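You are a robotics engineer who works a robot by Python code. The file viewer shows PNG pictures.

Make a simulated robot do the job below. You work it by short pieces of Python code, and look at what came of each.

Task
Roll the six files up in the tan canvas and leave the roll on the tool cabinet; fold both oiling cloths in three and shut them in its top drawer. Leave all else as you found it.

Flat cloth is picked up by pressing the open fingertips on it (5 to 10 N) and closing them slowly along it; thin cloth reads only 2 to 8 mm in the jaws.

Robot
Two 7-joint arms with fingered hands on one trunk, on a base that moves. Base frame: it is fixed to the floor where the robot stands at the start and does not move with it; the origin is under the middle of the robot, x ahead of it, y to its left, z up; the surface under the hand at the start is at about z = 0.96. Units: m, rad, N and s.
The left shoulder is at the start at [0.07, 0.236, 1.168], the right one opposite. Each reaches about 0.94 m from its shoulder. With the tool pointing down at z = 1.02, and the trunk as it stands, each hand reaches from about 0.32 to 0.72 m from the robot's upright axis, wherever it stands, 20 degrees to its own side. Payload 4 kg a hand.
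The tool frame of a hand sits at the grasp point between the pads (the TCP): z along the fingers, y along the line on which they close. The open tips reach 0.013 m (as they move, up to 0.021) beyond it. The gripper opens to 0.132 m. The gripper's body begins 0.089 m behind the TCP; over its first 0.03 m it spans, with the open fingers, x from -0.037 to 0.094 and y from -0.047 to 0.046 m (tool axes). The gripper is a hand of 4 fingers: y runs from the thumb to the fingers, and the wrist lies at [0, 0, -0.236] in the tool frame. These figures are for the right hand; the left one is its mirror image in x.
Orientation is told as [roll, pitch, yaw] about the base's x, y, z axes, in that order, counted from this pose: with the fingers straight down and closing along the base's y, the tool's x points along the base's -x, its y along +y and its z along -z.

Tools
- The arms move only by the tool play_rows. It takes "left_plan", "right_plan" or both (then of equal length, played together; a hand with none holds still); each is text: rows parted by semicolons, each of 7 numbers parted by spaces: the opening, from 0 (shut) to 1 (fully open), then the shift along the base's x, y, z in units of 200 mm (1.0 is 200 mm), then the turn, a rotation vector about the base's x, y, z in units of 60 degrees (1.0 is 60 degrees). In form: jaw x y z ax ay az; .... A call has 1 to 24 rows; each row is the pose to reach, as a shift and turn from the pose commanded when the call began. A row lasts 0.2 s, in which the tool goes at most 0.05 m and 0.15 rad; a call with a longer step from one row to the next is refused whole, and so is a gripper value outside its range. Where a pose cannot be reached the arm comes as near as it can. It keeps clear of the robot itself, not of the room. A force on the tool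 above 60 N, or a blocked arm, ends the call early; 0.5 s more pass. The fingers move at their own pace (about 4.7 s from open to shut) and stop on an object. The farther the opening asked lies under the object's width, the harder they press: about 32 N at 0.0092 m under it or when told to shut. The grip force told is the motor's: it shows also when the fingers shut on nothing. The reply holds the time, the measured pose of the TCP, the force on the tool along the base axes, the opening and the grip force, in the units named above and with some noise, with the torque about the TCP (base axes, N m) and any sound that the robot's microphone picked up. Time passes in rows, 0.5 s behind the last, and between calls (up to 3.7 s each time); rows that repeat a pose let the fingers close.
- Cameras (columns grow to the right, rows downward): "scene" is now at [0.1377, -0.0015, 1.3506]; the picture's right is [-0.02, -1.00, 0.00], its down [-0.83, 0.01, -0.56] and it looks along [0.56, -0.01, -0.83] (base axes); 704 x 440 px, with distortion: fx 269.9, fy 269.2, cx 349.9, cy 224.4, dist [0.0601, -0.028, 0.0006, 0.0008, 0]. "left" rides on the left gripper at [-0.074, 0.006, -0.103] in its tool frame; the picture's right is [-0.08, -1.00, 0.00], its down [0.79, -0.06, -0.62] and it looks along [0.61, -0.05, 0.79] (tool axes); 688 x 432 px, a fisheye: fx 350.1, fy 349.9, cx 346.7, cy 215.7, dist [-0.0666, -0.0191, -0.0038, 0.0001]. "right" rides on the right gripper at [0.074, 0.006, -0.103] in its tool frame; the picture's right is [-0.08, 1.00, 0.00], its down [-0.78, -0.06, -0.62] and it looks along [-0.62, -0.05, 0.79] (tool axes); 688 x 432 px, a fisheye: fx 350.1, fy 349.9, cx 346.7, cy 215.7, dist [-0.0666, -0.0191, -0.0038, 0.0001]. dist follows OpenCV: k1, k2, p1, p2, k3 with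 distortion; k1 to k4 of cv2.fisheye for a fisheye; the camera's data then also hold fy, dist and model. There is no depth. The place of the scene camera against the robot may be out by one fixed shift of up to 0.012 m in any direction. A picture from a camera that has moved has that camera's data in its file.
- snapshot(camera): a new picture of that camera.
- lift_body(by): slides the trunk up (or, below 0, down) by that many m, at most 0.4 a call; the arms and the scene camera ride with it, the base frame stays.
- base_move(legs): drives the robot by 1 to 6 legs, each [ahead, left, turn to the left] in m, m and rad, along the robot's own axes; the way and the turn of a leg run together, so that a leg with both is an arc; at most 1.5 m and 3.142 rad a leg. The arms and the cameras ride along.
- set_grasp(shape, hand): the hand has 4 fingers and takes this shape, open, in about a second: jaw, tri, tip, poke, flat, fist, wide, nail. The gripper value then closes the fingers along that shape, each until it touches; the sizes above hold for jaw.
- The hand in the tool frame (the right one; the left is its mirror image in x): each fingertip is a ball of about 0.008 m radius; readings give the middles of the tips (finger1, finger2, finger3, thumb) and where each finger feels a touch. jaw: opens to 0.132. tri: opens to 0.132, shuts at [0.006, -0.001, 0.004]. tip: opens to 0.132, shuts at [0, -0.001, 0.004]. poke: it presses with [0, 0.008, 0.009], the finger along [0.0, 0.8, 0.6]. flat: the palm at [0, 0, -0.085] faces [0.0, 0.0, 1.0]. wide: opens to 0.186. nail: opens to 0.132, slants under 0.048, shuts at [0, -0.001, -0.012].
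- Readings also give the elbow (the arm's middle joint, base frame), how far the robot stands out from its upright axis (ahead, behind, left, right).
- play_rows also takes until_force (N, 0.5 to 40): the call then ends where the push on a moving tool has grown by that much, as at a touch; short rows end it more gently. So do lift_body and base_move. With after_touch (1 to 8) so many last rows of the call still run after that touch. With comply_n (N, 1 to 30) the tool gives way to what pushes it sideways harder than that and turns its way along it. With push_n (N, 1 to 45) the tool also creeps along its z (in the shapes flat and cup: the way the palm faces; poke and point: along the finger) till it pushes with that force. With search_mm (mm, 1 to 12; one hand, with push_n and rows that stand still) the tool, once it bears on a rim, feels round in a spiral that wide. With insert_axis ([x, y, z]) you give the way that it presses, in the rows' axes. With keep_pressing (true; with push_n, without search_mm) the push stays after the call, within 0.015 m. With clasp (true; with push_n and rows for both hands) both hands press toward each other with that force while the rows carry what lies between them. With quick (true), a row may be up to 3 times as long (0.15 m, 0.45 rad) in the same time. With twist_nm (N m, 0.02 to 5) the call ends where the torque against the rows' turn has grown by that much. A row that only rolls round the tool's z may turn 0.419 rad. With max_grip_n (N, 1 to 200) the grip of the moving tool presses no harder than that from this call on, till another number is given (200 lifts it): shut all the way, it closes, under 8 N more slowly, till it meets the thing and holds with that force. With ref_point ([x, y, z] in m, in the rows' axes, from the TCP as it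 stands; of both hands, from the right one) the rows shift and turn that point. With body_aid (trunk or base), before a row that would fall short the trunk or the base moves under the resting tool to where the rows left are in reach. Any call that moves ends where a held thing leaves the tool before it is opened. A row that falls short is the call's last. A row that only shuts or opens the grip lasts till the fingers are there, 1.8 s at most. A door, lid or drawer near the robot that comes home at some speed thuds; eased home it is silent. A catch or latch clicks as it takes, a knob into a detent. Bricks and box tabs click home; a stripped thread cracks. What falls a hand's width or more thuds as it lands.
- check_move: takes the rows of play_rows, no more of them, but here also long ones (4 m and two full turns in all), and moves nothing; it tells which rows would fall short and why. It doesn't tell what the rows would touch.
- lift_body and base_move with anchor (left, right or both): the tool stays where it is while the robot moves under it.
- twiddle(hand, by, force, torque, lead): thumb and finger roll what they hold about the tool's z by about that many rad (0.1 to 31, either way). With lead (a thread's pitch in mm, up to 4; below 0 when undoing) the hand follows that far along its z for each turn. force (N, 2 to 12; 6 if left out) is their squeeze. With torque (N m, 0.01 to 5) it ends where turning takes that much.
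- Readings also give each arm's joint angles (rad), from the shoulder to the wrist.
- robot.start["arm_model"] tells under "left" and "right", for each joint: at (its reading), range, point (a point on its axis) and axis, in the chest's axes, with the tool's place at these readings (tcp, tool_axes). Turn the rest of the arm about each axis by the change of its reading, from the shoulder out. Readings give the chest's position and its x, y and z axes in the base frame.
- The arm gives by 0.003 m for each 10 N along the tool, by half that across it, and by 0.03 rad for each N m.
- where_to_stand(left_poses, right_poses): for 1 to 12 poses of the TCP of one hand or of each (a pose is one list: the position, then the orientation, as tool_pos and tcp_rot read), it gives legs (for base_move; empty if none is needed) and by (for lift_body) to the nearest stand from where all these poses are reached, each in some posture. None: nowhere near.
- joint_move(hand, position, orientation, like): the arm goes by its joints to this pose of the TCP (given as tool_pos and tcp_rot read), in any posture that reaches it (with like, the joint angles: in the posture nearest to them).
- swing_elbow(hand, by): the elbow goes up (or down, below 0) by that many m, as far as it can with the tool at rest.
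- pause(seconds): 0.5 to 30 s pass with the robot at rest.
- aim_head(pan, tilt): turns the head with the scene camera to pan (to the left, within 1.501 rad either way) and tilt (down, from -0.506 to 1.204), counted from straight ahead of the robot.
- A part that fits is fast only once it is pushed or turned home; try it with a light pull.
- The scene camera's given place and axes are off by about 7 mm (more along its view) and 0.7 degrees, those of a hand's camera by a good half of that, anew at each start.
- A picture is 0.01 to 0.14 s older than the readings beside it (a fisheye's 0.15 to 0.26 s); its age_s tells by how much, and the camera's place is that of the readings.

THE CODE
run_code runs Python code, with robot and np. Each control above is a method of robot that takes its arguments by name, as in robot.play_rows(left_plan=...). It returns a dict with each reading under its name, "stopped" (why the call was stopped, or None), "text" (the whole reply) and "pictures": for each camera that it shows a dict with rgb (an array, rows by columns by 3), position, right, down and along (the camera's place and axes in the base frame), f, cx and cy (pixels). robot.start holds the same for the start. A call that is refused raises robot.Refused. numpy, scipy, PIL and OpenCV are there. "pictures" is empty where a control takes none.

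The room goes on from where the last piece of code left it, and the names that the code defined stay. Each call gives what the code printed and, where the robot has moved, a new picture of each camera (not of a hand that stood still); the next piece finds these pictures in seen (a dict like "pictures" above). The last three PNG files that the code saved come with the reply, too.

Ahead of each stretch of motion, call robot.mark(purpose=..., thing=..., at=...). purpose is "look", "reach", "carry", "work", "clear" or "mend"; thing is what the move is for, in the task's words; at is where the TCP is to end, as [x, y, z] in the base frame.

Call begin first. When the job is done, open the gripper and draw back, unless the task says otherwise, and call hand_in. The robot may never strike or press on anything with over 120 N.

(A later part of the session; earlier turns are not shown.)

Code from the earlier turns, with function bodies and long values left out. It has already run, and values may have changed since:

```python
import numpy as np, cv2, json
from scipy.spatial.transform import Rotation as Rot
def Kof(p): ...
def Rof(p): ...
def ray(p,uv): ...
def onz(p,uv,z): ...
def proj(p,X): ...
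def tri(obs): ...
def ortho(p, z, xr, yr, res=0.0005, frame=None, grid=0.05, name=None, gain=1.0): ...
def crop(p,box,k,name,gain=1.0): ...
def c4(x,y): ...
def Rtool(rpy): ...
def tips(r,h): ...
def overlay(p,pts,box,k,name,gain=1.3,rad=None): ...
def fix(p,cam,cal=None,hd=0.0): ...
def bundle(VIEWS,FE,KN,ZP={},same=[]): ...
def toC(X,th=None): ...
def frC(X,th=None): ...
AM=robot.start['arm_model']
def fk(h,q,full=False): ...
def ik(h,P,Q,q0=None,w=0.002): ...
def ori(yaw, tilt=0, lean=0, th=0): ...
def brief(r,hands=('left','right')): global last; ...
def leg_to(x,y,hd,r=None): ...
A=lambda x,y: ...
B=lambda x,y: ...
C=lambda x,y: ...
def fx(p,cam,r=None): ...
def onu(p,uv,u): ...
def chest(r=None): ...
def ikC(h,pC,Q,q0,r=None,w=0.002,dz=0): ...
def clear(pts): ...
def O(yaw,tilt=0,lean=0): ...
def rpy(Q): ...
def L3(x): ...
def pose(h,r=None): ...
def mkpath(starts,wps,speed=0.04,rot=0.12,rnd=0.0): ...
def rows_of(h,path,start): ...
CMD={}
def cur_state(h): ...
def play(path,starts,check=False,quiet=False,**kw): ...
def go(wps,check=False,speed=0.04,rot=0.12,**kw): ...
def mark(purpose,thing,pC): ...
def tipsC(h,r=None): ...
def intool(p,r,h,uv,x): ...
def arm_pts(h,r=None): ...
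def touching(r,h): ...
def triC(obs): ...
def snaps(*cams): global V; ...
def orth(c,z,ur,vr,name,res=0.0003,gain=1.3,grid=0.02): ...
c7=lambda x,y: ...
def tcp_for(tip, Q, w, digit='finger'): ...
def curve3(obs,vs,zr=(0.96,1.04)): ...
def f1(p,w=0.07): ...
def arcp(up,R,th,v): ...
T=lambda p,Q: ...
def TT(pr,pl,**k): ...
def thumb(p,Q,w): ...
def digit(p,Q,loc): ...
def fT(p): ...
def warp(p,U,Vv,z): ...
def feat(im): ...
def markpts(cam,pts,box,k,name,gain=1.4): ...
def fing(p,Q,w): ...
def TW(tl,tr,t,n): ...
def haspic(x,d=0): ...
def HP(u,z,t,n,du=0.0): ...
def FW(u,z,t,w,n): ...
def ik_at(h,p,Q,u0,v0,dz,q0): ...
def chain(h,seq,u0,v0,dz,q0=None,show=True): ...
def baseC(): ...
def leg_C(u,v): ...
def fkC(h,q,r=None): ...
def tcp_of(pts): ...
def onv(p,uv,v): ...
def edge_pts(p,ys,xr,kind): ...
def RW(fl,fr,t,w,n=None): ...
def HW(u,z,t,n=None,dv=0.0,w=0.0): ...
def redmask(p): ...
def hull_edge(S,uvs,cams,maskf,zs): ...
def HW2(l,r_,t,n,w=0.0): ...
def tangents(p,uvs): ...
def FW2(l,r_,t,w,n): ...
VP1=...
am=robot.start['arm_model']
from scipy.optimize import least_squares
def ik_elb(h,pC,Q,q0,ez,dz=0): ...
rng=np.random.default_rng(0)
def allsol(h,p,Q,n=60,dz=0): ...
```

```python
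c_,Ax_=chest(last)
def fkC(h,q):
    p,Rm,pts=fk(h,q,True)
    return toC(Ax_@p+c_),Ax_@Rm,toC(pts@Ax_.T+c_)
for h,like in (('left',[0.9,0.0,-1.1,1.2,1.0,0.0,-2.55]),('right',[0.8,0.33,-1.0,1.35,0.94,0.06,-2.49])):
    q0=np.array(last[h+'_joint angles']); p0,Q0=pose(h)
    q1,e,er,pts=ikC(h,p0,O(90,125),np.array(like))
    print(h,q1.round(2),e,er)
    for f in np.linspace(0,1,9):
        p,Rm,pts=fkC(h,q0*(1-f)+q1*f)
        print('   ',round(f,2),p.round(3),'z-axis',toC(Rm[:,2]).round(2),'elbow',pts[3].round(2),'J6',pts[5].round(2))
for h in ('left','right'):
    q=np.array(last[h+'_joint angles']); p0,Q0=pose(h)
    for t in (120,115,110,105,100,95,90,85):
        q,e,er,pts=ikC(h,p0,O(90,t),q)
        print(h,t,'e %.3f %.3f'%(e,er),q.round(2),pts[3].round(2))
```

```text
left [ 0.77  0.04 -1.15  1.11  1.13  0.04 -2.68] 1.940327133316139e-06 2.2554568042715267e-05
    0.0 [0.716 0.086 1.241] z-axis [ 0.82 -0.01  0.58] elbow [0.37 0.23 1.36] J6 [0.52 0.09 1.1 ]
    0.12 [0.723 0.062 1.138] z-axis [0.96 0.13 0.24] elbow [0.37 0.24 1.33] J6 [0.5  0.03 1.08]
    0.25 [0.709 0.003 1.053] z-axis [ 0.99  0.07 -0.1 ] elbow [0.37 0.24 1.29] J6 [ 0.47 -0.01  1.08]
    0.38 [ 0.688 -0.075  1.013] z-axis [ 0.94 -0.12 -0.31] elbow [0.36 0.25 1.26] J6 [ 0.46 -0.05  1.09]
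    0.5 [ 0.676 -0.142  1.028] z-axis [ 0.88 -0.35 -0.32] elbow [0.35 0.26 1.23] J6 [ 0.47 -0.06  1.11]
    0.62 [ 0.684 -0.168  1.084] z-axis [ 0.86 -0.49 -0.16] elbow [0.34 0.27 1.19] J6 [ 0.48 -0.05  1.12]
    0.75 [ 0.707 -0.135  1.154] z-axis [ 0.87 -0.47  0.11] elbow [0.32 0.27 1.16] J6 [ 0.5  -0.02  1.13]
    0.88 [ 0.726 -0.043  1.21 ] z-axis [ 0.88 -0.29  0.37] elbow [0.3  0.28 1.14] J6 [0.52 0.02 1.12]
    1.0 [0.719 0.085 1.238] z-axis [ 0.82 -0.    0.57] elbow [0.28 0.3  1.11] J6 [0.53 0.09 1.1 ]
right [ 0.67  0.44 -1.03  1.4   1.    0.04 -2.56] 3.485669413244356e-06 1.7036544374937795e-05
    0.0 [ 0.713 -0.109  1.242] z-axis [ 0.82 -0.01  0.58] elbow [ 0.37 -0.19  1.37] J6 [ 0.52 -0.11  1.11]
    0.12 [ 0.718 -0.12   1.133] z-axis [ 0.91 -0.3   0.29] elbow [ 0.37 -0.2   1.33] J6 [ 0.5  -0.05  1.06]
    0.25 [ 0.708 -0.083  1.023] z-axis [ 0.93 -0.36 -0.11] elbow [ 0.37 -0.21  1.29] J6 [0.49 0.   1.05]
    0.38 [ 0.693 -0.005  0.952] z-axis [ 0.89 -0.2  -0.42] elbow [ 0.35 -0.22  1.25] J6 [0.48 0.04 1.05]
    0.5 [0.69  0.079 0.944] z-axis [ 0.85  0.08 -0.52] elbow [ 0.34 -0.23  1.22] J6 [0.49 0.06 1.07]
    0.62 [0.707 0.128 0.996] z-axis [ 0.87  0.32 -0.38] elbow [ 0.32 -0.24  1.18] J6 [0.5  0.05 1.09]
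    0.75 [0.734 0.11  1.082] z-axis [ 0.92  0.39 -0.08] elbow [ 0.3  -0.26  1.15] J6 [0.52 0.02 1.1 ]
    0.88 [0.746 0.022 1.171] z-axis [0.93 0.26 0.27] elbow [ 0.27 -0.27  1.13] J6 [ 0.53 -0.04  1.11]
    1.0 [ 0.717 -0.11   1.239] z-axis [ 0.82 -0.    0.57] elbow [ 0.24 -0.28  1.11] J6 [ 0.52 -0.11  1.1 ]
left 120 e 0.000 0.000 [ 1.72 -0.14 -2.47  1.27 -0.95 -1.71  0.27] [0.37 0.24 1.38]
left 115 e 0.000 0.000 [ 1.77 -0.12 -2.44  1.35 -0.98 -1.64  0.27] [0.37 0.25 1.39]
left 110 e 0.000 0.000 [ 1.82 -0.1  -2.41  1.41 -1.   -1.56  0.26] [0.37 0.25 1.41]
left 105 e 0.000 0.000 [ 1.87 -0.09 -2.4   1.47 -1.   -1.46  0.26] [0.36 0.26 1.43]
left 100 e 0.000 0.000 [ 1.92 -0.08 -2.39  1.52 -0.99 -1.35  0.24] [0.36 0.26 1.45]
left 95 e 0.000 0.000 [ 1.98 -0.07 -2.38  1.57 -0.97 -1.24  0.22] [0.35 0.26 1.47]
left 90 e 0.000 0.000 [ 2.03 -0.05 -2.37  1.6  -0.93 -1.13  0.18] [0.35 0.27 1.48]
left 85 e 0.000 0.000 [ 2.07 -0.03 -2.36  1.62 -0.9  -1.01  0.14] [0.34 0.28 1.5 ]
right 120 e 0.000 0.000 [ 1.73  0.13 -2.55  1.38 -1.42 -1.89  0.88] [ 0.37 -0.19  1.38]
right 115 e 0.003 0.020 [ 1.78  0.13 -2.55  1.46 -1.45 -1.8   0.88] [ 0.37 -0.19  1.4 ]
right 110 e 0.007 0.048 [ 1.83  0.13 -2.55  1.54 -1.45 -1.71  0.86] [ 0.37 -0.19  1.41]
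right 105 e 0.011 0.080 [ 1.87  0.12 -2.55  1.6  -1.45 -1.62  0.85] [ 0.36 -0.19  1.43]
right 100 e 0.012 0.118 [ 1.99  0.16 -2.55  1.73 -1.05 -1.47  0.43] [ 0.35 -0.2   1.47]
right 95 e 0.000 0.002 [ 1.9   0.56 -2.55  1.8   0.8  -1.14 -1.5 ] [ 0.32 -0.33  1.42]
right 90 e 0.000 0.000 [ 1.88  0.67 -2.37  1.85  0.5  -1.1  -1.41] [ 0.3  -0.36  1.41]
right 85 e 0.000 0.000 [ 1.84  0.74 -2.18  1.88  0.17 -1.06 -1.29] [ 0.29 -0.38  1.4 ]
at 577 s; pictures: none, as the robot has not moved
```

```python
print(toC(O(90,100,15)[:,2]),toC(O(90,100,15)[:,1]))
def wristC(h):
    p,Q=pose(h); return p-0.236*toC(Q[:,2])
WL,WR=wristC('left'),wristC('right'); print(WL,WR)
def about(Wp,Q): return Wp+0.236*toC(Q[:,2])
def Qy(t,a):  # tilt t, then turned about the vertical by a degrees
    return Rot.from_rotvec([0,0,np.radians(a)]).as_matrix()@O(90,t)
for h,Wp,As in (('left',WL,(0,)),('right',WR,(0,-10,-15,-20,-25))):
  for a in As:
    q=np.array(last[h+'_joint angles'])
    print(h,a)
    for t,aa in ((120,a*.4),(115,a*.8),(110,a),(105,a),(100,a*.8),(95,a*.4),(90,0)):
        Q=Qy(t,aa); q,e,er,pts=ikC(h,about(Wp,Q),Q,q)
        print('   ',t,'e %.3f %.3f'%(e,er),q.round(2),pts[3].round(2))
```

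```text
[0.9513 0.2588 0.1677] [ 0.1736  0.     -0.9848]
[0.5254 0.0874 1.1026] [ 0.5232 -0.1077  1.1031]
left 0
    120 e 0.000 0.000 [ 1.69 -0.18 -2.54  1.19 -0.91 -1.67  0.29] [0.37 0.23 1.36]
    115 e 0.002 0.015 [ 1.7  -0.19 -2.55  1.21 -0.87 -1.58  0.25] [0.37 0.23 1.37]
    110 e 0.002 0.025 [ 1.72 -0.15 -2.55  1.25 -0.67 -1.51  0.05] [0.37 0.24 1.37]
    105 e 0.002 0.023 [ 1.72 -0.11 -2.55  1.29 -0.42 -1.44 -0.19] [0.37 0.25 1.38]
    100 e 0.000 0.003 [ 1.7  -0.05 -2.55  1.31 -0.11 -1.37 -0.49] [0.38 0.28 1.37]
    95 e 0.000 0.000 [ 1.69 -0.02 -2.5   1.31 -0.14 -1.3  -0.5 ] [0.38 0.28 1.37]
    90 e 0.000 0.000 [ 1.67  0.01 -2.45  1.31 -0.18 -1.23 -0.52] [0.38 0.29 1.36]
right 0
    120 e 0.004 0.021 [ 1.66  0.09 -2.55  1.27 -1.45 -1.88  0.92] [ 0.37 -0.18  1.35]
    115 e 0.012 0.065 [ 1.66  0.07 -2.55  1.29 -1.45 -1.79  0.91] [ 0.37 -0.17  1.35]
    110 e 0.020 0.107 [ 1.65  0.05 -2.55  1.3  -1.45 -1.71  0.89] [ 0.37 -0.16  1.35]
    105 e 0.021 0.171 [ 1.72  0.06 -2.55  1.4  -1.1  -1.57  0.52] [ 0.37 -0.17  1.38]
    100 e 0.000 0.001 [ 1.56  0.4  -2.55  1.38  1.07 -1.06 -1.58] [ 0.35 -0.28  1.32]
    95 e 0.000 0.000 [ 1.55  0.45 -2.47  1.42  0.91 -1.03 -1.52] [ 0.35 -0.29  1.32]
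    90 e 0.000 0.000 [ 1.54  0.49 -2.4   1.45  0.75 -0.99 -1.46] [ 0.34 -0.31  1.32]
right -10
    120 e 0.000 0.000 [ 1.67  0.11 -2.55  1.28 -1.41 -1.85  0.86] [ 0.37 -0.18  1.36]
    115 e 0.003 0.014 [ 1.66  0.09 -2.55  1.27 -1.45 -1.73  0.86] [ 0.37 -0.18  1.36]
    110 e 0.007 0.044 [ 1.68  0.1  -2.55  1.32 -1.31 -1.63  0.7 ] [ 0.37 -0.18  1.36]
    105 e 0.009 0.082 [ 1.73  0.13 -2.55  1.4  -1.   -1.54  0.38] [ 0.37 -0.19  1.38]
    100 e 0.009 0.120 [ 1.77  0.18 -2.55  1.46 -0.63 -1.45 -0.  ] [ 0.37 -0.21  1.39]
    95 e 0.000 0.001 [ 1.6   0.42 -2.55  1.43  0.86 -1.14 -1.42] [ 0.35 -0.29  1.33]
    90 e 0.000 0.000 [ 1.59  0.45 -2.48  1.45  0.72 -1.03 -1.36] [ 0.35 -0.3   1.33]
right -15
    120 e 0.000 0.000 [ 1.69  0.13 -2.54  1.31 -1.31 -1.83  0.74] [ 0.37 -0.19  1.36]
    115 e 0.000 0.000 [ 1.67  0.14 -2.51  1.3  -1.34 -1.73  0.7 ] [ 0.37 -0.19  1.36]
    110 e 0.000 0.002 [ 1.69  0.13 -2.55  1.33 -1.26 -1.61  0.63] [ 0.37 -0.19  1.37]
    105 e 0.003 0.031 [ 1.73  0.17 -2.55  1.39 -1.   -1.54  0.36] [ 0.37 -0.2   1.38]
    100 e 0.006 0.078 [ 1.76  0.2  -2.55  1.45 -0.69 -1.46  0.05] [ 0.37 -0.21  1.39]
    95 e 0.000 0.001 [ 1.6   0.42 -2.55  1.43  0.84 -1.17 -1.41] [ 0.35 -0.29  1.33]
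    90 e 0.000 0.000 [ 1.6   0.45 -2.49  1.45  0.71 -1.03 -1.35] [ 0.35 -0.3   1.33]
right -20
    120 e 0.000 0.000 [ 1.67  0.15 -2.5   1.31 -1.31 -1.85  0.7 ] [ 0.37 -0.2   1.36]
    115 e 0.000 0.000 [ 1.64  0.2  -2.4   1.3  -1.36 -1.78  0.61] [ 0.37 -0.21  1.35]
    110 e 0.000 0.000 [ 1.63  0.21 -2.39  1.29 -1.37 -1.68  0.59] [ 0.37 -0.21  1.35]
    105 e 0.000 0.000 [ 1.68  0.15 -2.51  1.32 -1.28 -1.52  0.59] [ 0.37 -0.2   1.36]
    100 e 0.003 0.034 [ 1.75  0.22 -2.55  1.44 -0.75 -1.47  0.1 ] [ 0.37 -0.22  1.39]
    95 e 0.000 0.001 [ 1.61  0.42 -2.55  1.43  0.82 -1.21 -1.4 ] [ 0.35 -0.29  1.34]
    90 e 0.000 0.000 [ 1.6   0.44 -2.5   1.45  0.71 -1.04 -1.34] [ 0.35 -0.29  1.33]
right -25
    120 e 0.000 0.000 [ 1.66  0.18 -2.46  1.31 -1.32 -1.86  0.66] [ 0.37 -0.2   1.36]
    115 e 0.000 0.000 [ 1.6   0.26 -2.29  1.3  -1.35 -1.83  0.51] [ 0.37 -0.23  1.34]
    110 e 0.000 0.000 [ 1.57  0.29 -2.22  1.29 -1.38 -1.77  0.46] [ 0.37 -0.24  1.33]
    105 e 0.000 0.000 [ 1.61  0.25 -2.32  1.3  -1.33 -1.62  0.48] [ 0.37 -0.23  1.34]
    100 e 0.000 0.000 [ 1.72  0.18 -2.55  1.39 -1.05 -1.44  0.38] [ 0.37 -0.21  1.38]
    95 e 0.000 0.001 [ 1.61  0.42 -2.55  1.44  0.8  -1.24 -1.38] [ 0.35 -0.29  1.34]
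    90 e 0.000 0.000 [ 1.61  0.44 -2.51  1.46  0.7  -1.04 -1.32] [ 0.35 -0.29  1.34]
at 577 s; pictures: none, as the robot has not moved
```

```python
def WW(tl,al,tr,ar,n,w=0.035):
    Ql,Qr=Qy(tl,al),Qy(tr,ar)
    return dict(left=(about(WL,Ql),Ql,w),right=(about(WR,Qr),Qr,w),n=n)
unflip=[WW(117,5,117,-15,3),WW(110,8,109,-24,2),WW(103,6,101,-24,2),WW(98,0,95,-12,2),WW(98,0,95,0,2)]
CMD.clear()
r=go(unflip,check=True)
```

```text
11 rows; right hand would fall short: row 9, 10, 11 (row 9: joint 3 at its end (1 is at the shoulder); short by 0.029 m and 0.122 rad; another posture of the arm reaches the last pose; with body_aid the robot looks for a place from which the rows are in reach)
left fingertips at the last pose, as now bent (base frame): [[0.77, -0.082, 1.112], [0.765, -0.105, 1.113], [0.759, -0.127, 1.113], [0.757, -0.102, 1.164]]
right fingertips at the last pose, as now bent (base frame): [[0.71, -0.315, 1.101], [0.714, -0.293, 1.101], [0.721, -0.271, 1.101], [0.709, -0.291, 1.152]]
at 577 s; pictures: scene
```

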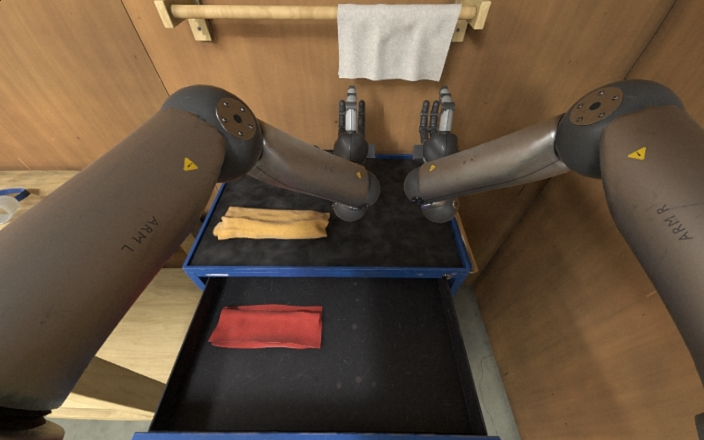

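```python
unflip=[WW(117,5,117,-15,3),WW(110,8,109,-24,2),WW(103,8,101,-25,2),WW(97,8,94,-25,2)]
r=go(unflip,check=True)
def selfmotion(h,p,Q,q,step=0.04,N=90):
    # walk along the null space, the way that lowers the elbow in the end (outward)
    lo,hi=np.array(AM[h]['range']).T
    c,Ax=chest(last); P=Ax.T@(frC(p)-c); Qt=Ax.T@Q
    def err(q):
        pp,r=fk(h,q); return np.r_[pp-P,0.2*Rot.from_matrix(r@Qt.T).as_rotvec()]
    prev=None
    for i in range(N):
        J=np.array([(err(q+1e-5*np.eye(7)[k])-err(q))/1e-5 for k in range(7)]).T
        n=np.linalg.svd(J)[2][-1]
        if prev is None:
            if n[2]<0: n=-n
        elif n@prev<0: n=-n
        prev=n; q=q+step*n
        for _ in range(3):
            J=np.array([(err(q+1e-5*np.eye(7)[k])-err(q))/1e-5 for k in range(7)]).T
            q=q-np.linalg.pinv(J)@err(q)
        if i%8==0:
            pts=fkC(h,q)[2]; print('    ',q.round(2),'elb',pts[3].round(2),'J5',pts[4].round(2),'margin %.2f'%min((q-lo).min(),(hi-q).min()))
    return q
for h,Wp,seq in (('left',WL,((117,5),(110,8),(103,8),(97,8))),('right',WR,((117,-15),(109,-24),(101,-25),(94,-25)))):
    q=np.array(last[h+'_joint angles'])
    for t,a in seq:
        Q=Qy(t,a); q,e,er,pts=ikC(h,about(Wp,Q),Q,q); print(h,t,a,'e %.3f %.3f'%(e,er),q.round(2))
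    selfmotion(h,about(Wp,Q),Q,q,N=100)
```

```text
9 rows; every row is in reach
left fingertips at the last pose, as now bent (base frame): [[0.773, -0.048, 1.108], [0.771, -0.071, 1.109], [0.768, -0.094, 1.109], [0.763, -0.07, 1.16]]
right fingertips at the last pose, as now bent (base frame): [[0.653, -0.405, 1.097], [0.667, -0.386, 1.096], [0.682, -0.369, 1.096], [0.663, -0.383, 1.148]]
left 117 5 e 0.000 0.000 [ 1.66 -0.14 -2.46  1.18 -0.95 -1.66  0.23]
left 110 8 e 0.000 0.000 [ 1.65 -0.13 -2.43  1.18 -0.96 -1.55  0.2 ]
left 103 8 e 0.000 0.000 [ 1.66 -0.14 -2.46  1.19 -0.92 -1.41  0.19]
left 97 8 e 0.000 0.000 [ 1.67 -0.14 -2.48  1.2  -0.88 -1.3   0.17]
     [ 1.67 -0.13 -2.47  1.2  -0.86 -1.31  0.14] elb [0.37 0.24 1.36] J5 [0.5  0.07 1.17] margin 0.09
     [ 1.66 -0.06 -2.42  1.25 -0.67 -1.37 -0.09] elb [0.38 0.27 1.36] J5 [0.5  0.09 1.18] margin 0.15
     [ 1.65 -0.   -2.39  1.28 -0.46 -1.4  -0.31] elb [0.38 0.29 1.35] J5 [0.5  0.11 1.17] margin 0.18
     [ 1.64  0.04 -2.38  1.3  -0.24 -1.42 -0.54] elb [0.38 0.3  1.35] J5 [0.5  0.12 1.17] margin 0.18
     [ 1.62  0.07 -2.38  1.31 -0.01 -1.42 -0.76] elb [0.38 0.31 1.34] J5 [0.5  0.14 1.16] margin 0.18
     [ 1.59  0.09 -2.39  1.3   0.22 -1.42 -0.98] elb [0.38 0.32 1.33] J5 [0.5  0.15 1.14] margin 0.18
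     [ 1.55  0.11 -2.38  1.28  0.44 -1.4  -1.2 ] elb [0.38 0.32 1.32] J5 [0.5  0.16 1.13] margin 0.19
     [ 1.49  0.12 -2.35  1.25  0.66 -1.37 -1.42] elb [0.37 0.33 1.3 ] J5 [0.5  0.16 1.11] margin 0.22
     [ 1.42  0.13 -2.28  1.21  0.85 -1.31 -1.65] elb [0.37 0.33 1.28] J5 [0.5  0.16 1.09] margin 0.28
     [ 1.33  0.15 -2.17  1.16  1.   -1.23 -1.87] elb [0.36 0.33 1.25] J5 [0.49 0.15 1.08] margin 0.39
     [ 1.23  0.16 -2.01  1.13  1.09 -1.11 -2.08] elb [0.35 0.34 1.22] J5 [0.49 0.14 1.06] margin 0.37
     [ 1.12  0.16 -1.82  1.12  1.14 -0.96 -2.25] elb [0.34 0.34 1.19] J5 [0.48 0.13 1.06] margin 0.33
     [ 1.01  0.15 -1.62  1.12  1.14 -0.81 -2.41] elb [0.32 0.33 1.16] J5 [0.47 0.12 1.05] margin 0.33
right 117 -15 e 0.000 0.000 [ 1.64  0.21 -2.39  1.3  -1.34 -1.83  0.6 ]
right 109 -24 e 0.000 0.000 [ 1.59  0.26 -2.27  1.28 -1.39 -1.72  0.52]
right 101 -25 e 0.000 0.000 [ 1.65  0.22 -2.41  1.32 -1.28 -1.5   0.49]
right 94 -25 e 0.000 0.000 [ 1.7   0.19 -2.5   1.36 -1.15 -1.33  0.44]
     [ 1.69  0.2  -2.49  1.36 -1.14 -1.34  0.41] elb [ 0.37 -0.21  1.37] J5 [ 0.52 -0.07  1.17] margin 0.08
     [ 1.68  0.28 -2.41  1.4  -0.97 -1.41  0.18] elb [ 0.37 -0.24  1.37] J5 [ 0.51 -0.09  1.18] margin 0.15
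     [ 1.68  0.34 -2.39  1.45 -0.76 -1.45 -0.05] elb [ 0.36 -0.26  1.36] J5 [ 0.51 -0.1   1.18] margin 0.18
     [ 1.68  0.39 -2.39  1.48 -0.53 -1.47 -0.27] elb [ 0.36 -0.27  1.36] J5 [ 0.5  -0.12  1.18] margin 0.18
     [ 1.68  0.42 -2.4   1.5  -0.3  -1.48 -0.48] elb [ 0.35 -0.28  1.36] J5 [ 0.5  -0.14  1.17] margin 0.16
     [ 1.67  0.44 -2.43  1.51 -0.06 -1.49 -0.69] elb [ 0.35 -0.29  1.36] J5 [ 0.49 -0.15  1.16] margin 0.14
     [ 1.66  0.45 -2.45  1.51  0.18 -1.48 -0.91] elb [ 0.35 -0.3   1.35] J5 [ 0.49 -0.16  1.15] margin 0.12
     [ 1.63  0.46 -2.46  1.49  0.41 -1.48 -1.12] elb [ 0.35 -0.3   1.34] J5 [ 0.48 -0.17  1.14] margin 0.11
     [ 1.59  0.47 -2.45  1.46  0.64 -1.46 -1.33] elb [ 0.34 -0.3   1.33] J5 [ 0.48 -0.17  1.12] margin 0.11
     [ 1.53  0.47 -2.42  1.43  0.86 -1.44 -1.56] elb [ 0.34 -0.3   1.31] J5 [ 0.48 -0.17  1.1 ] margin 0.15
     [ 1.45  0.48 -2.34  1.39  1.05 -1.39 -1.78] elb [ 0.34 -0.3   1.29] J5 [ 0.48 -0.17  1.09] margin 0.23
     [ 1.35  0.5  -2.2   1.35  1.18 -1.3  -1.99] elb [ 0.33 -0.31  1.26] J5 [ 0.48 -0.16  1.07] margin 0.28
     [ 1.24  0.52 -2.02  1.33  1.25 -1.19 -2.18] elb [ 0.32 -0.31  1.23] J5 [ 0.47 -0.15  1.06] margin 0.21
at 577 s; pictures: scene
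```

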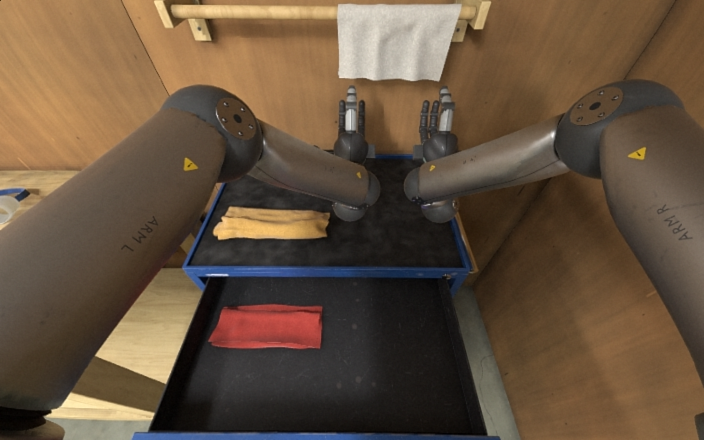

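```python
def WW(tl,al,tr,ar,n,dz=0,w=0.035):
    Ql,Qr=Qy(tl,al),Qy(tr,ar); d=np.array([0,0,dz])
    return dict(left=(about(WL+d,Ql),Ql,w),right=(about(WR+d,Qr),Qr,w),n=n)
unflip=[WW(117,5,117,-15,3,0.01),WW(110,8,109,-24,2,0.02),WW(103,8,101,-25,2,0.035),WW(95,8,92,-25,2,0.05)]
r=go(unflip,check=True)
for h,Wp,seq in (('left',WL,((117,5,.01),(110,8,.02),(103,8,.035),(95,8,.05))),('right',WR,((117,-15,.01),(109,-24,.02),(101,-25,.035),(92,-25,.05)))):
    q=np.array(last[h+'_joint angles'])
    for t,a,dz in seq:
        Q=Qy(t,a); q,e,er,pts=ikC(h,about(Wp+[0,0,dz],Q),Q,q); print(h,t,a,'e %.3f %.3f'%(e,er),q.round(2))
txt=r['text'] if isinstance(r,dict) else str(r)
if 'every row is in reach' in txt:
    mark('mend','oiling cloth (arm posture to reach it)',unflip[-1]['left'][0])
    r=go(unflip)
    print(arm_pts('left'));print(arm_pts('right'))
else: print('not run',txt[:100])
```

```text
9 rows; every row is in reach
left fingertips at the last pose, as now bent (base frame): [[0.773, -0.048, 1.149], [0.771, -0.071, 1.15], [0.768, -0.094, 1.15], [0.765, -0.071, 1.202]]
right fingertips at the last pose, as now bent (base frame): [[0.653, -0.404, 1.138], [0.667, -0.386, 1.138], [0.682, -0.369, 1.138], [0.664, -0.384, 1.19]]
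left 117 5 e 0.000 0.000 [ 1.68 -0.13 -2.45  1.2  -0.96 -1.66  0.23]
left 110 8 e 0.000 0.000 [ 1.69 -0.11 -2.4   1.22 -0.99 -1.55  0.2 ]
left 103 8 e 0.000 0.000 [ 1.73 -0.1  -2.41  1.26 -0.96 -1.4   0.18]
left 95 8 e 0.000 0.000 [ 1.78 -0.09 -2.42  1.3  -0.93 -1.25  0.15]
right 117 -15 e 0.000 0.000 [ 1.66  0.22 -2.38  1.32 -1.35 -1.82  0.6 ]
right 109 -24 e 0.000 0.000 [ 1.62  0.29 -2.24  1.33 -1.42 -1.73  0.5 ]
right 101 -25 e 0.000 0.000 [ 1.72  0.26 -2.36  1.39 -1.32 -1.49  0.47]
right 92 -25 e 0.000 0.000 [ 1.81  0.24 -2.46  1.47 -1.15 -1.28  0.38]
t 580.3 stopped: None base [-0.0266, 0.087, -0.258] chest z 1.3513
  left C [0.757  0.1204 1.1752] rot [-1.662, -0.002, 1.463] F [0.3 0.1 1.4] w 0.0347 gf 0.0 q [1.777, -0.089, -2.402, 1.311, -0.958, -1.265, 0.166]
  right C [ 0.7361 -0.2065  1.1635] rot [-1.606, 0.0, 0.885] F [-0.2  0.1  0.9] w 0.0335 gf 0.0 q [1.796, 0.293, -2.393, 1.494, -1.133, -1.332, 0.295]
   > left joints allow a turn about the tool's z of: [3.316, -6.283]
   > right joints allow a turn about the tool's z of: [6.283, -3.491]
   > stops so far: 1, the hardest at 90 N
[[0.028  0.2383 1.3516]
 [0.0285 0.3116 1.3517]
 [0.13   0.3016 1.3728]
 [0.3697 0.2573 1.399 ]
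 [0.4924 0.0712 1.2264]
 [0.5208 0.088  1.1552]
 [0.575  0.0958 1.1603]]
[[ 0.0259 -0.0862  1.3514]
 [ 0.0254 -0.1595  1.3513]
 [ 0.1225 -0.1903  1.3735]
 [ 0.3602 -0.2416  1.4041]
 [ 0.5087 -0.0773  1.2297]
 [ 0.5188 -0.1063  1.1575]
 [ 0.5686 -0.1295  1.1596]]
at 580 s; pictures: scene, right, left
```

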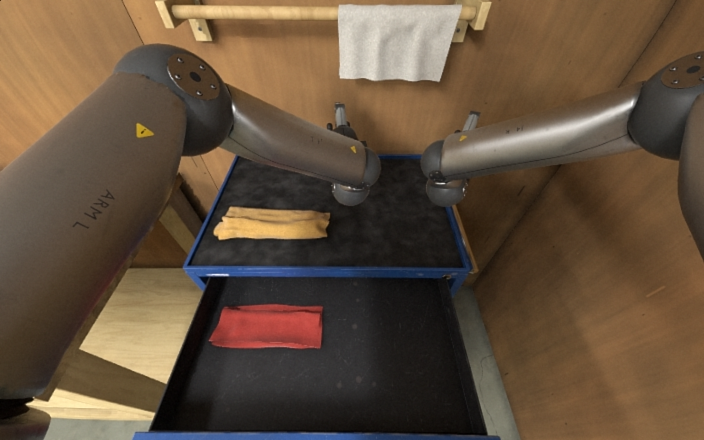

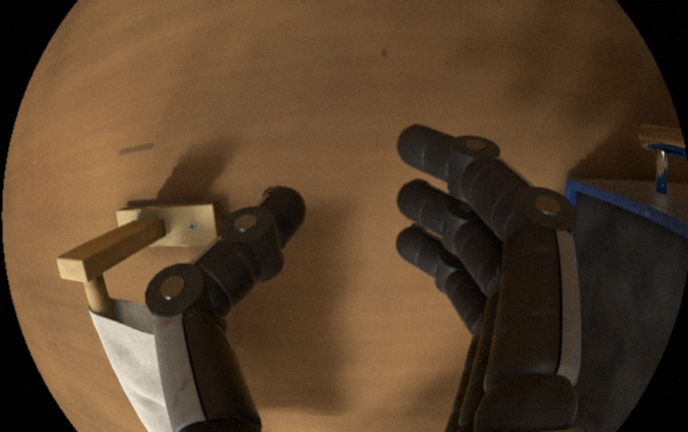

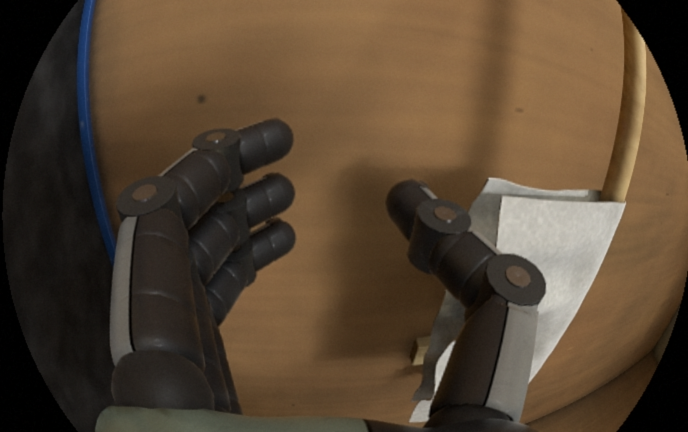

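```python
mark('mend','oiling cloth (arm posture to reach it)',pose('left')[0])
r=robot.swing_elbow(hand='left',by=-0.21); brief(r,('left',)); print(arm_pts('left')[3:5])
mark('mend','oiling cloth (arm posture to reach it)',pose('right')[0])
r=robot.swing_elbow(hand='right',by=-0.22); brief(r,('right',)); print(arm_pts('right')[3:5])
CMD.clear()
```

```text
t 583.0 stopped: None base [-0.0266, 0.087, -0.258] chest z 1.3502
  left C [0.7572 0.1213 1.1752] rot [-1.66, 0.0, 1.461] F [0.  0.3 0.8] w 0.0347 gf 0.0 q [1.367, 0.216, -2.035, 1.3, 1.009, -1.223, -2.035]
   > left hand out of reach, approached as far as the arm can: row 1
   > stops so far: 1, the hardest at 90 N
[[0.364  0.3569 1.2665]
 [0.4885 0.1502 1.1206]]
t 585.6 stopped: None base [-0.0266, 0.087, -0.258] chest z 1.3498
  right C [ 0.7359 -0.2067  1.1634] rot [-1.602, 0.0, 0.881] F [-0.1  0.2  0.6] w 0.0335 gf 0.0 q [1.546, 0.569, -2.26, 1.539, 0.923, -1.407, -1.787]
   > right hand out of reach, approached as far as the arm can: row 1
   > stops so far: 1, the hardest at 90 N
[[ 0.3292 -0.3282  1.3218]
 [ 0.4756 -0.1694  1.1407]]
at 586 s; pictures: scene
```

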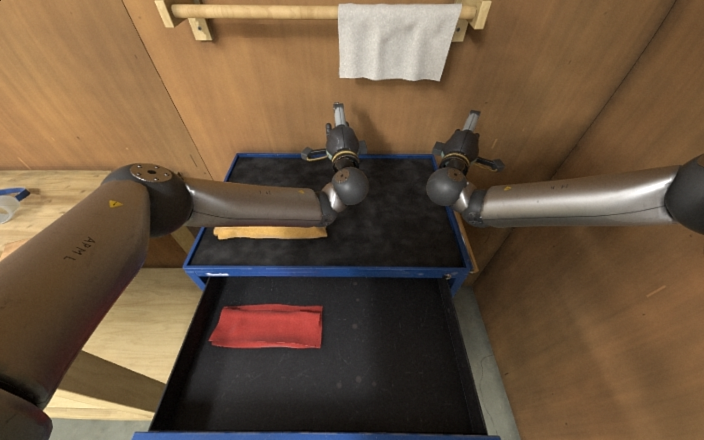

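```python
wp=[RW((0.755,0.100,1.195),(0.752,-0.135,1.19),113,0.035,n=4),RW((0.785,0.097,1.240),(0.788,-0.100,1.237),130,0.035,n=4)]
vl,vr=0.097,-0.100
r=go(wp+[RW((0.787,0.097,1.276),(0.79,-0.100,1.272),130,0.035,n=2),HW(0.745,1.295,126,2),HW(0.705,1.345,117,2),HW(0.69,1.42,106,2),HW(0.69,1.49,98,2),HW(0.675,1.56,92,2),HW(0.65,1.59,90,2)],check=True)
for h in('left','right'):
    q=np.array(last[h+'_joint angles']); p0,Q0=pose(h)
    for w_ in wp:
        q,e,er,pts=ikC(h,w_[h][0],w_[h][1],q); print(h,'e %.3f %.3f'%(e,er),q.round(2),pts[3].round(2),pts[4].round(2),pts[5].round(2))
```

```text
23 rows; every row is in reach
left fingertips at the last pose, as now bent (base frame): [[0.665, -0.046, 1.564], [0.659, -0.068, 1.565], [0.653, -0.091, 1.565], [0.658, -0.068, 1.617]]
right fingertips at the last pose, as now bent (base frame): [[0.606, -0.281, 1.564], [0.61, -0.259, 1.564], [0.617, -0.237, 1.564], [0.609, -0.258, 1.616]]
left e 0.000 0.000 [ 1.35  0.12 -2.22  1.12  1.38 -1.01 -2.14] [0.36 0.33 1.25] [0.5  0.16 1.08] [0.52 0.1  1.12]
left e 0.000 0.000 [ 1.23 -0.08 -2.3   0.52  1.35 -0.89 -1.86] [0.35 0.26 1.21] [0.56 0.16 1.06] [0.58 0.1  1.1 ]
right e 0.000 0.000 [ 1.49  0.46 -2.46  1.34  1.44 -0.91 -1.93] [ 0.34 -0.3   1.3 ] [ 0.48 -0.19  1.08] [ 0.52 -0.14  1.12]
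right e 0.000 0.000 [ 1.24  0.27 -2.13  0.8   1.45 -0.63 -1.9 ] [ 0.34 -0.23  1.22] [ 0.55 -0.14  1.05] [ 0.59 -0.1   1.1 ]
at 586 s; pictures: scene
```

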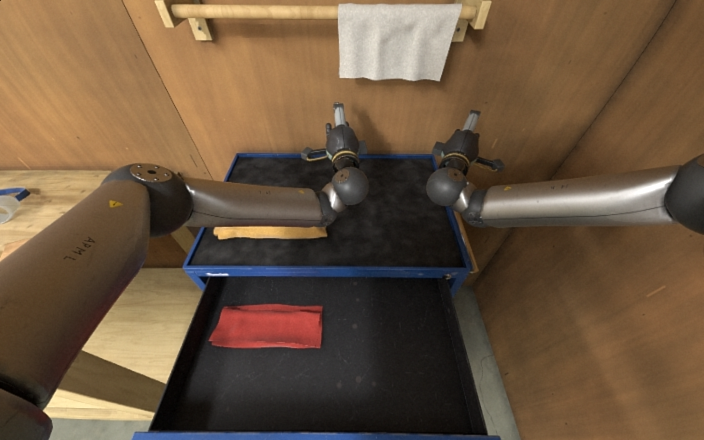

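```python
wp=[RW((0.752,0.102,1.205),(0.750,-0.135,1.20),113,0.035,n=4),RW((0.786,0.097,1.243),(0.788,-0.100,1.239),128,0.035,n=4)]
mark('reach','pale oiling cloth',wp[-1]['left'][0])
r=go(wp,until_force=8)
print(arm_pts('left')[3:6]);print(arm_pts('right')[3:6]); print(tipsC('left'),tipsC('right'))
snaps()
crop(V['left'],(200,20,480,400),3,'a.png',1.3)
crop(V['right'],(220,20,500,400),3,'b.png',1.3)
crop(V['scene'],(290,0,490,140),5,'c.png',1.3)
```

```text
t 592.2 stopped: None base [-0.0266, 0.087, -0.258] chest z 1.3509
  left C [0.7669 0.0968 1.2596] rot [-2.234, -0.004, 1.317] F [0.  0.  0.9] w 0.0347 gf 0.1 q [1.229, -0.021, -2.143, 0.653, 1.377, -0.771, -2.0]
  right C [ 0.7681 -0.099   1.2557] rot [-2.236, 0.005, 1.321] F [-0.2  0.7  0.7] w 0.0335 gf 0.1 q [1.241, 0.328, -2.058, 0.925, 1.424, -0.578, -1.986]
   > left joints allow a turn about the tool's z of: [1.222, -6.109]
   > right joints allow a turn about the tool's z of: [6.283, -1.047]
   > stops so far: 1, the hardest at 90 N
[[0.3491 0.276  1.2186]
 [0.5469 0.1476 1.0639]
 [0.577  0.0977 1.1165]]
[[ 0.3395 -0.247   1.2272]
 [ 0.5376 -0.1393  1.058 ]
 [ 0.5785 -0.0997  1.1121]]
[[0.7874 0.1198 1.2423]
 [0.787  0.0968 1.2431]
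 [0.7864 0.0733 1.2431]
 [0.7533 0.0968 1.2838]] [[ 0.7879 -0.122   1.239 ]
 [ 0.7874 -0.0995  1.2392]
 [ 0.7884 -0.0759  1.2395]
 [ 0.7545 -0.0992  1.2796]]
at 592 s; pictures: scene, right, left, a.png, b.png, c.png
```

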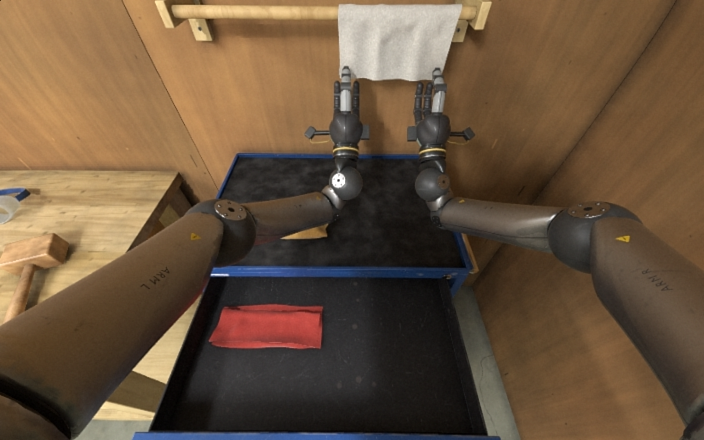

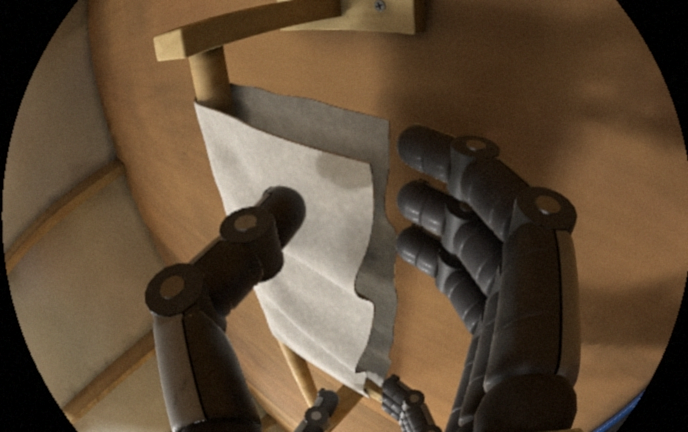

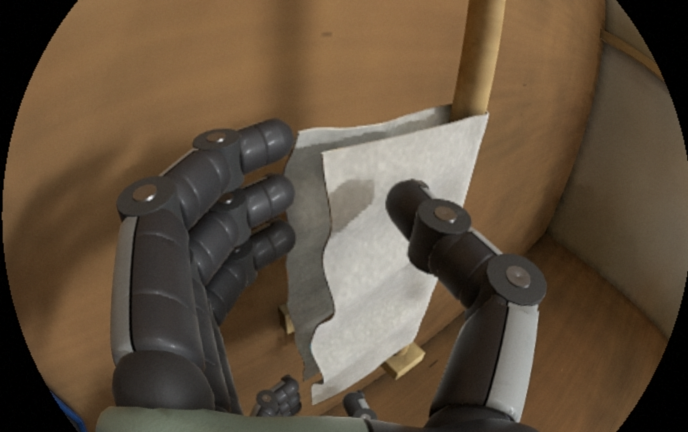

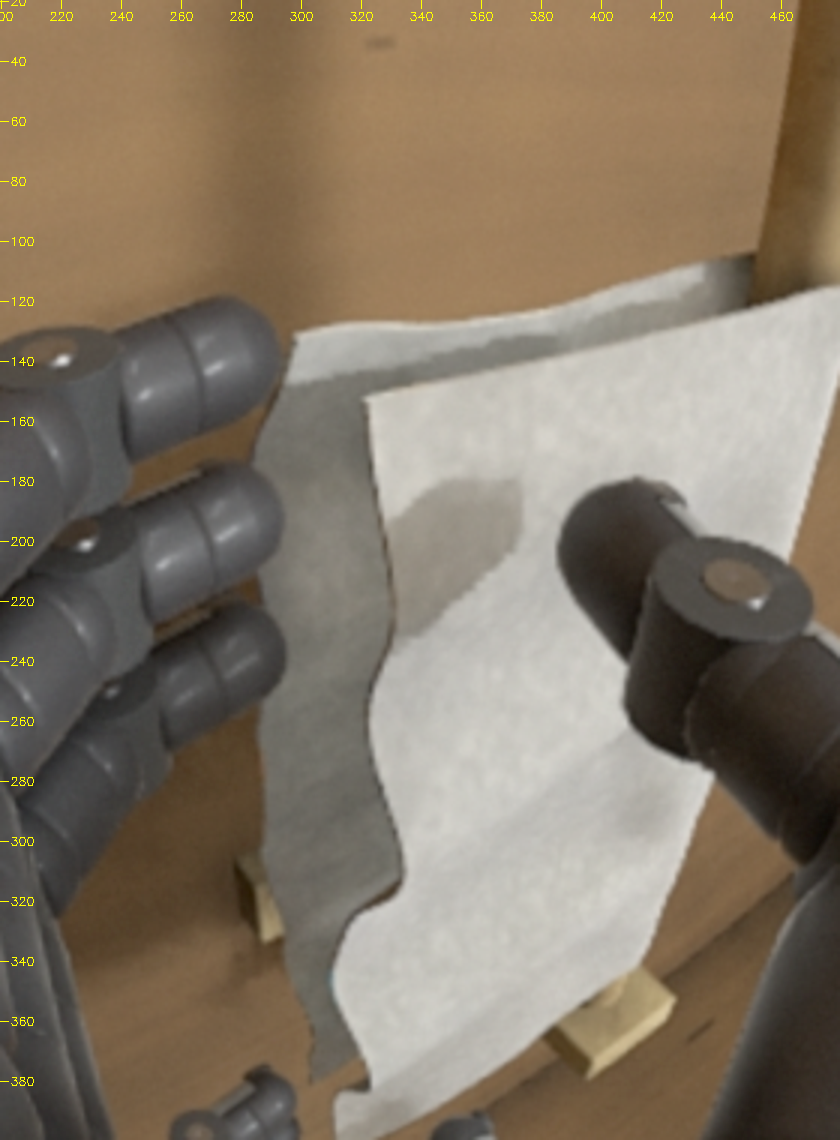

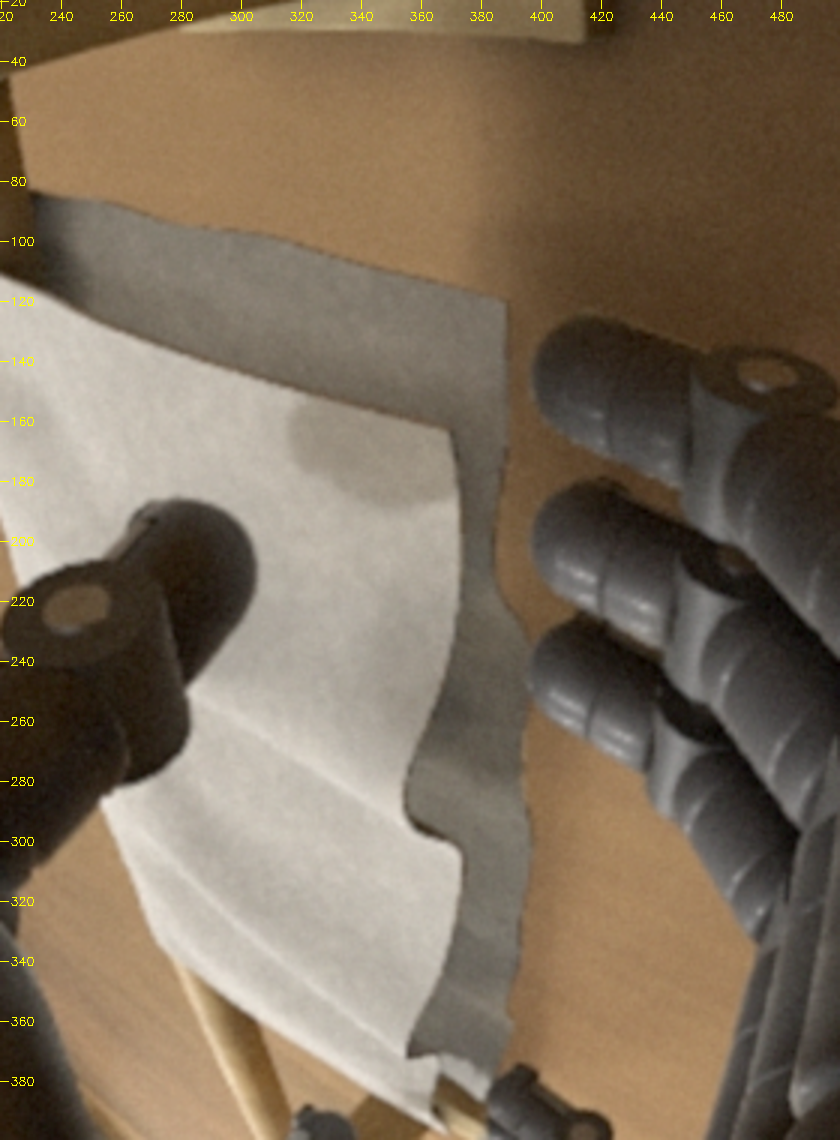

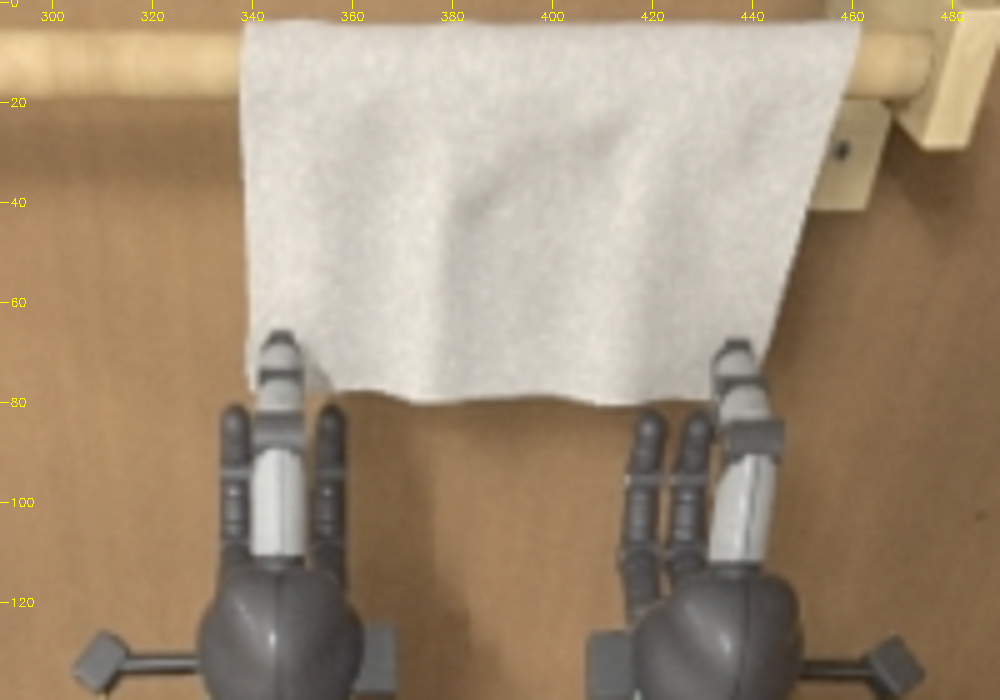

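```python
VP2=V
print('L front corner',triC([(VP1['left'],(311,77.5)),(V['left'],(321.5,152.5))]),triC([(VP1['left'],(311,77.5)),(V['left'],(321.5,152.5)),(V['right'],(368,397))]))
print('L back corner',triC([(VP1['left'],(295,65.5)),(V['left'],(298.5,131))]))
print('R front corner',triC([(VP1['right'],(393,131.5)),(V['right'],(369.5,163.5))]),triC([(VP1['right'],(393,131.5)),(V['right'],(369.5,163.5)),(V['left'],(312,403))]))
print('R back corner',triC([(VP1['right'],(401.5,104)),(V['right'],(388,120))]),triC([(VP1['right'],(401.5,104)),(V['right'],(388,120)),(V['left'],(304,380))]))
print('left front hem',toC(onz(V['left'],[(321.5,152.5),(325,180),(329,205),(330,232),(322,255),(325,280),(333,310)],1.2575)))
print('left back hem',toC(onz(V['left'],[(298.5,131),(293,150),(284,172),(285,215),(286,265),(288,300)],1.2566)))
print('right front hem',toC(onz(V['right'],[(369.5,163.5),(373,190),(373,220),(366,252),(354,285),(373,303)],1.2525)))
print('right back hem',toC(onz(V['right'],[(388,120),(389,160),(385,205),(395,235),(393,265),(396,300)],1.260)))
```

```text
L front corner (array([0.7729, 0.1164, 1.2529]), [0.0001, 0.0001]) (array([0.7799, 0.1128, 1.2584]), [0.0016, 0.0011, 0.0017])
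L back corner (array([0.7858, 0.1198, 1.2512]), [0.0001, 0.0001])
R front corner (array([ 0.7833, -0.1125,  1.2564]), [0.0002, 0.0002]) (array([ 0.7763, -0.1167,  1.252 ]), [0.0008, 0.0007, 0.0002])
R back corner (array([ 0.8121, -0.1178,  1.266 ]), [0.0004, 0.0004]) (array([ 0.8019, -0.1223,  1.2605]), [0.0007, 0.0009, 0.0005])
left front hem [[0.7795 0.1121 1.2575]
 [0.7764 0.1018 1.2575]
 [0.773  0.0922 1.2575]
 [0.7713 0.0797 1.2575]
 [0.776  0.0628 1.2575]
 [0.7729 0.0488 1.2575]
 [0.7653 0.0334 1.2575]]
left back hem [[ 0.7944  0.1153  1.2566]
 [ 0.7986  0.1049  1.2566]
 [ 0.8067  0.0901  1.2566]
 [ 0.807   0.0652  1.2566]
 [ 0.8087  0.028   1.2566]
 [ 0.8093 -0.0052  1.2566]]
right front hem [[ 0.7776 -0.1166  1.2525]
 [ 0.7793 -0.1043  1.2525]
 [ 0.7787 -0.0901  1.2525]
 [ 0.7732 -0.0768  1.2525]
 [ 0.7638 -0.0646  1.2525]
 [ 0.7774 -0.0369  1.2525]]
right back hem [[ 0.8022 -0.123   1.26  ]
 [ 0.8026 -0.1039  1.26  ]
 [ 0.7991 -0.0817  1.26  ]
 [ 0.8089 -0.0559  1.26  ]
 [ 0.8079 -0.0338  1.26  ]
 [ 0.8137  0.0053  1.26  ]]
at 592 s; pictures: none, as the robot has not moved
```

```python
wp=[RW((0.788,0.097,1.260),(0.791,-0.099,1.257),128,0.035,n=2),RW((0.789,0.097,1.277),(0.791,-0.099,1.273),128,0.035,n=2)]
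mark('reach','pale oiling cloth',wp[-1]['left'][0])
r=go(wp)
snaps()
crop(V['left'],(160,20,480,400),3,'a.png',1.3)
crop(V['right'],(200,20,520,400),3,'b.png',1.3)
crop(V['scene'],(290,0,490,140),5,'c.png',1.3)
```

```text
t 593.5 stopped: None base [-0.0266, 0.087, -0.258] chest z 1.3504
  left C [0.7699 0.0965 1.2936] rot [-2.232, -0.004, 1.319] F [-0.1  0.3  0.8] w 0.0347 gf 0.1 q [1.307, 0.023, -2.126, 0.771, 1.368, -0.794, -2.053]
  right C [ 0.7718 -0.0985  1.2899] rot [-2.234, 0.005, 1.321] F [-0.3  0.8  0.6] w 0.0335 gf 0.0 q [1.244, 0.389, -1.892, 1.045, 1.346, -0.483, -2.084]
   > left joints allow a turn about the tool's z of: [1.222, -6.109]
   > right joints allow a turn about the tool's z of: [6.283, -1.047]
   > stops so far: 1, the hardest at 90 N
at 594 s; pictures: scene, right, left, a.png, b.png, c.png
```

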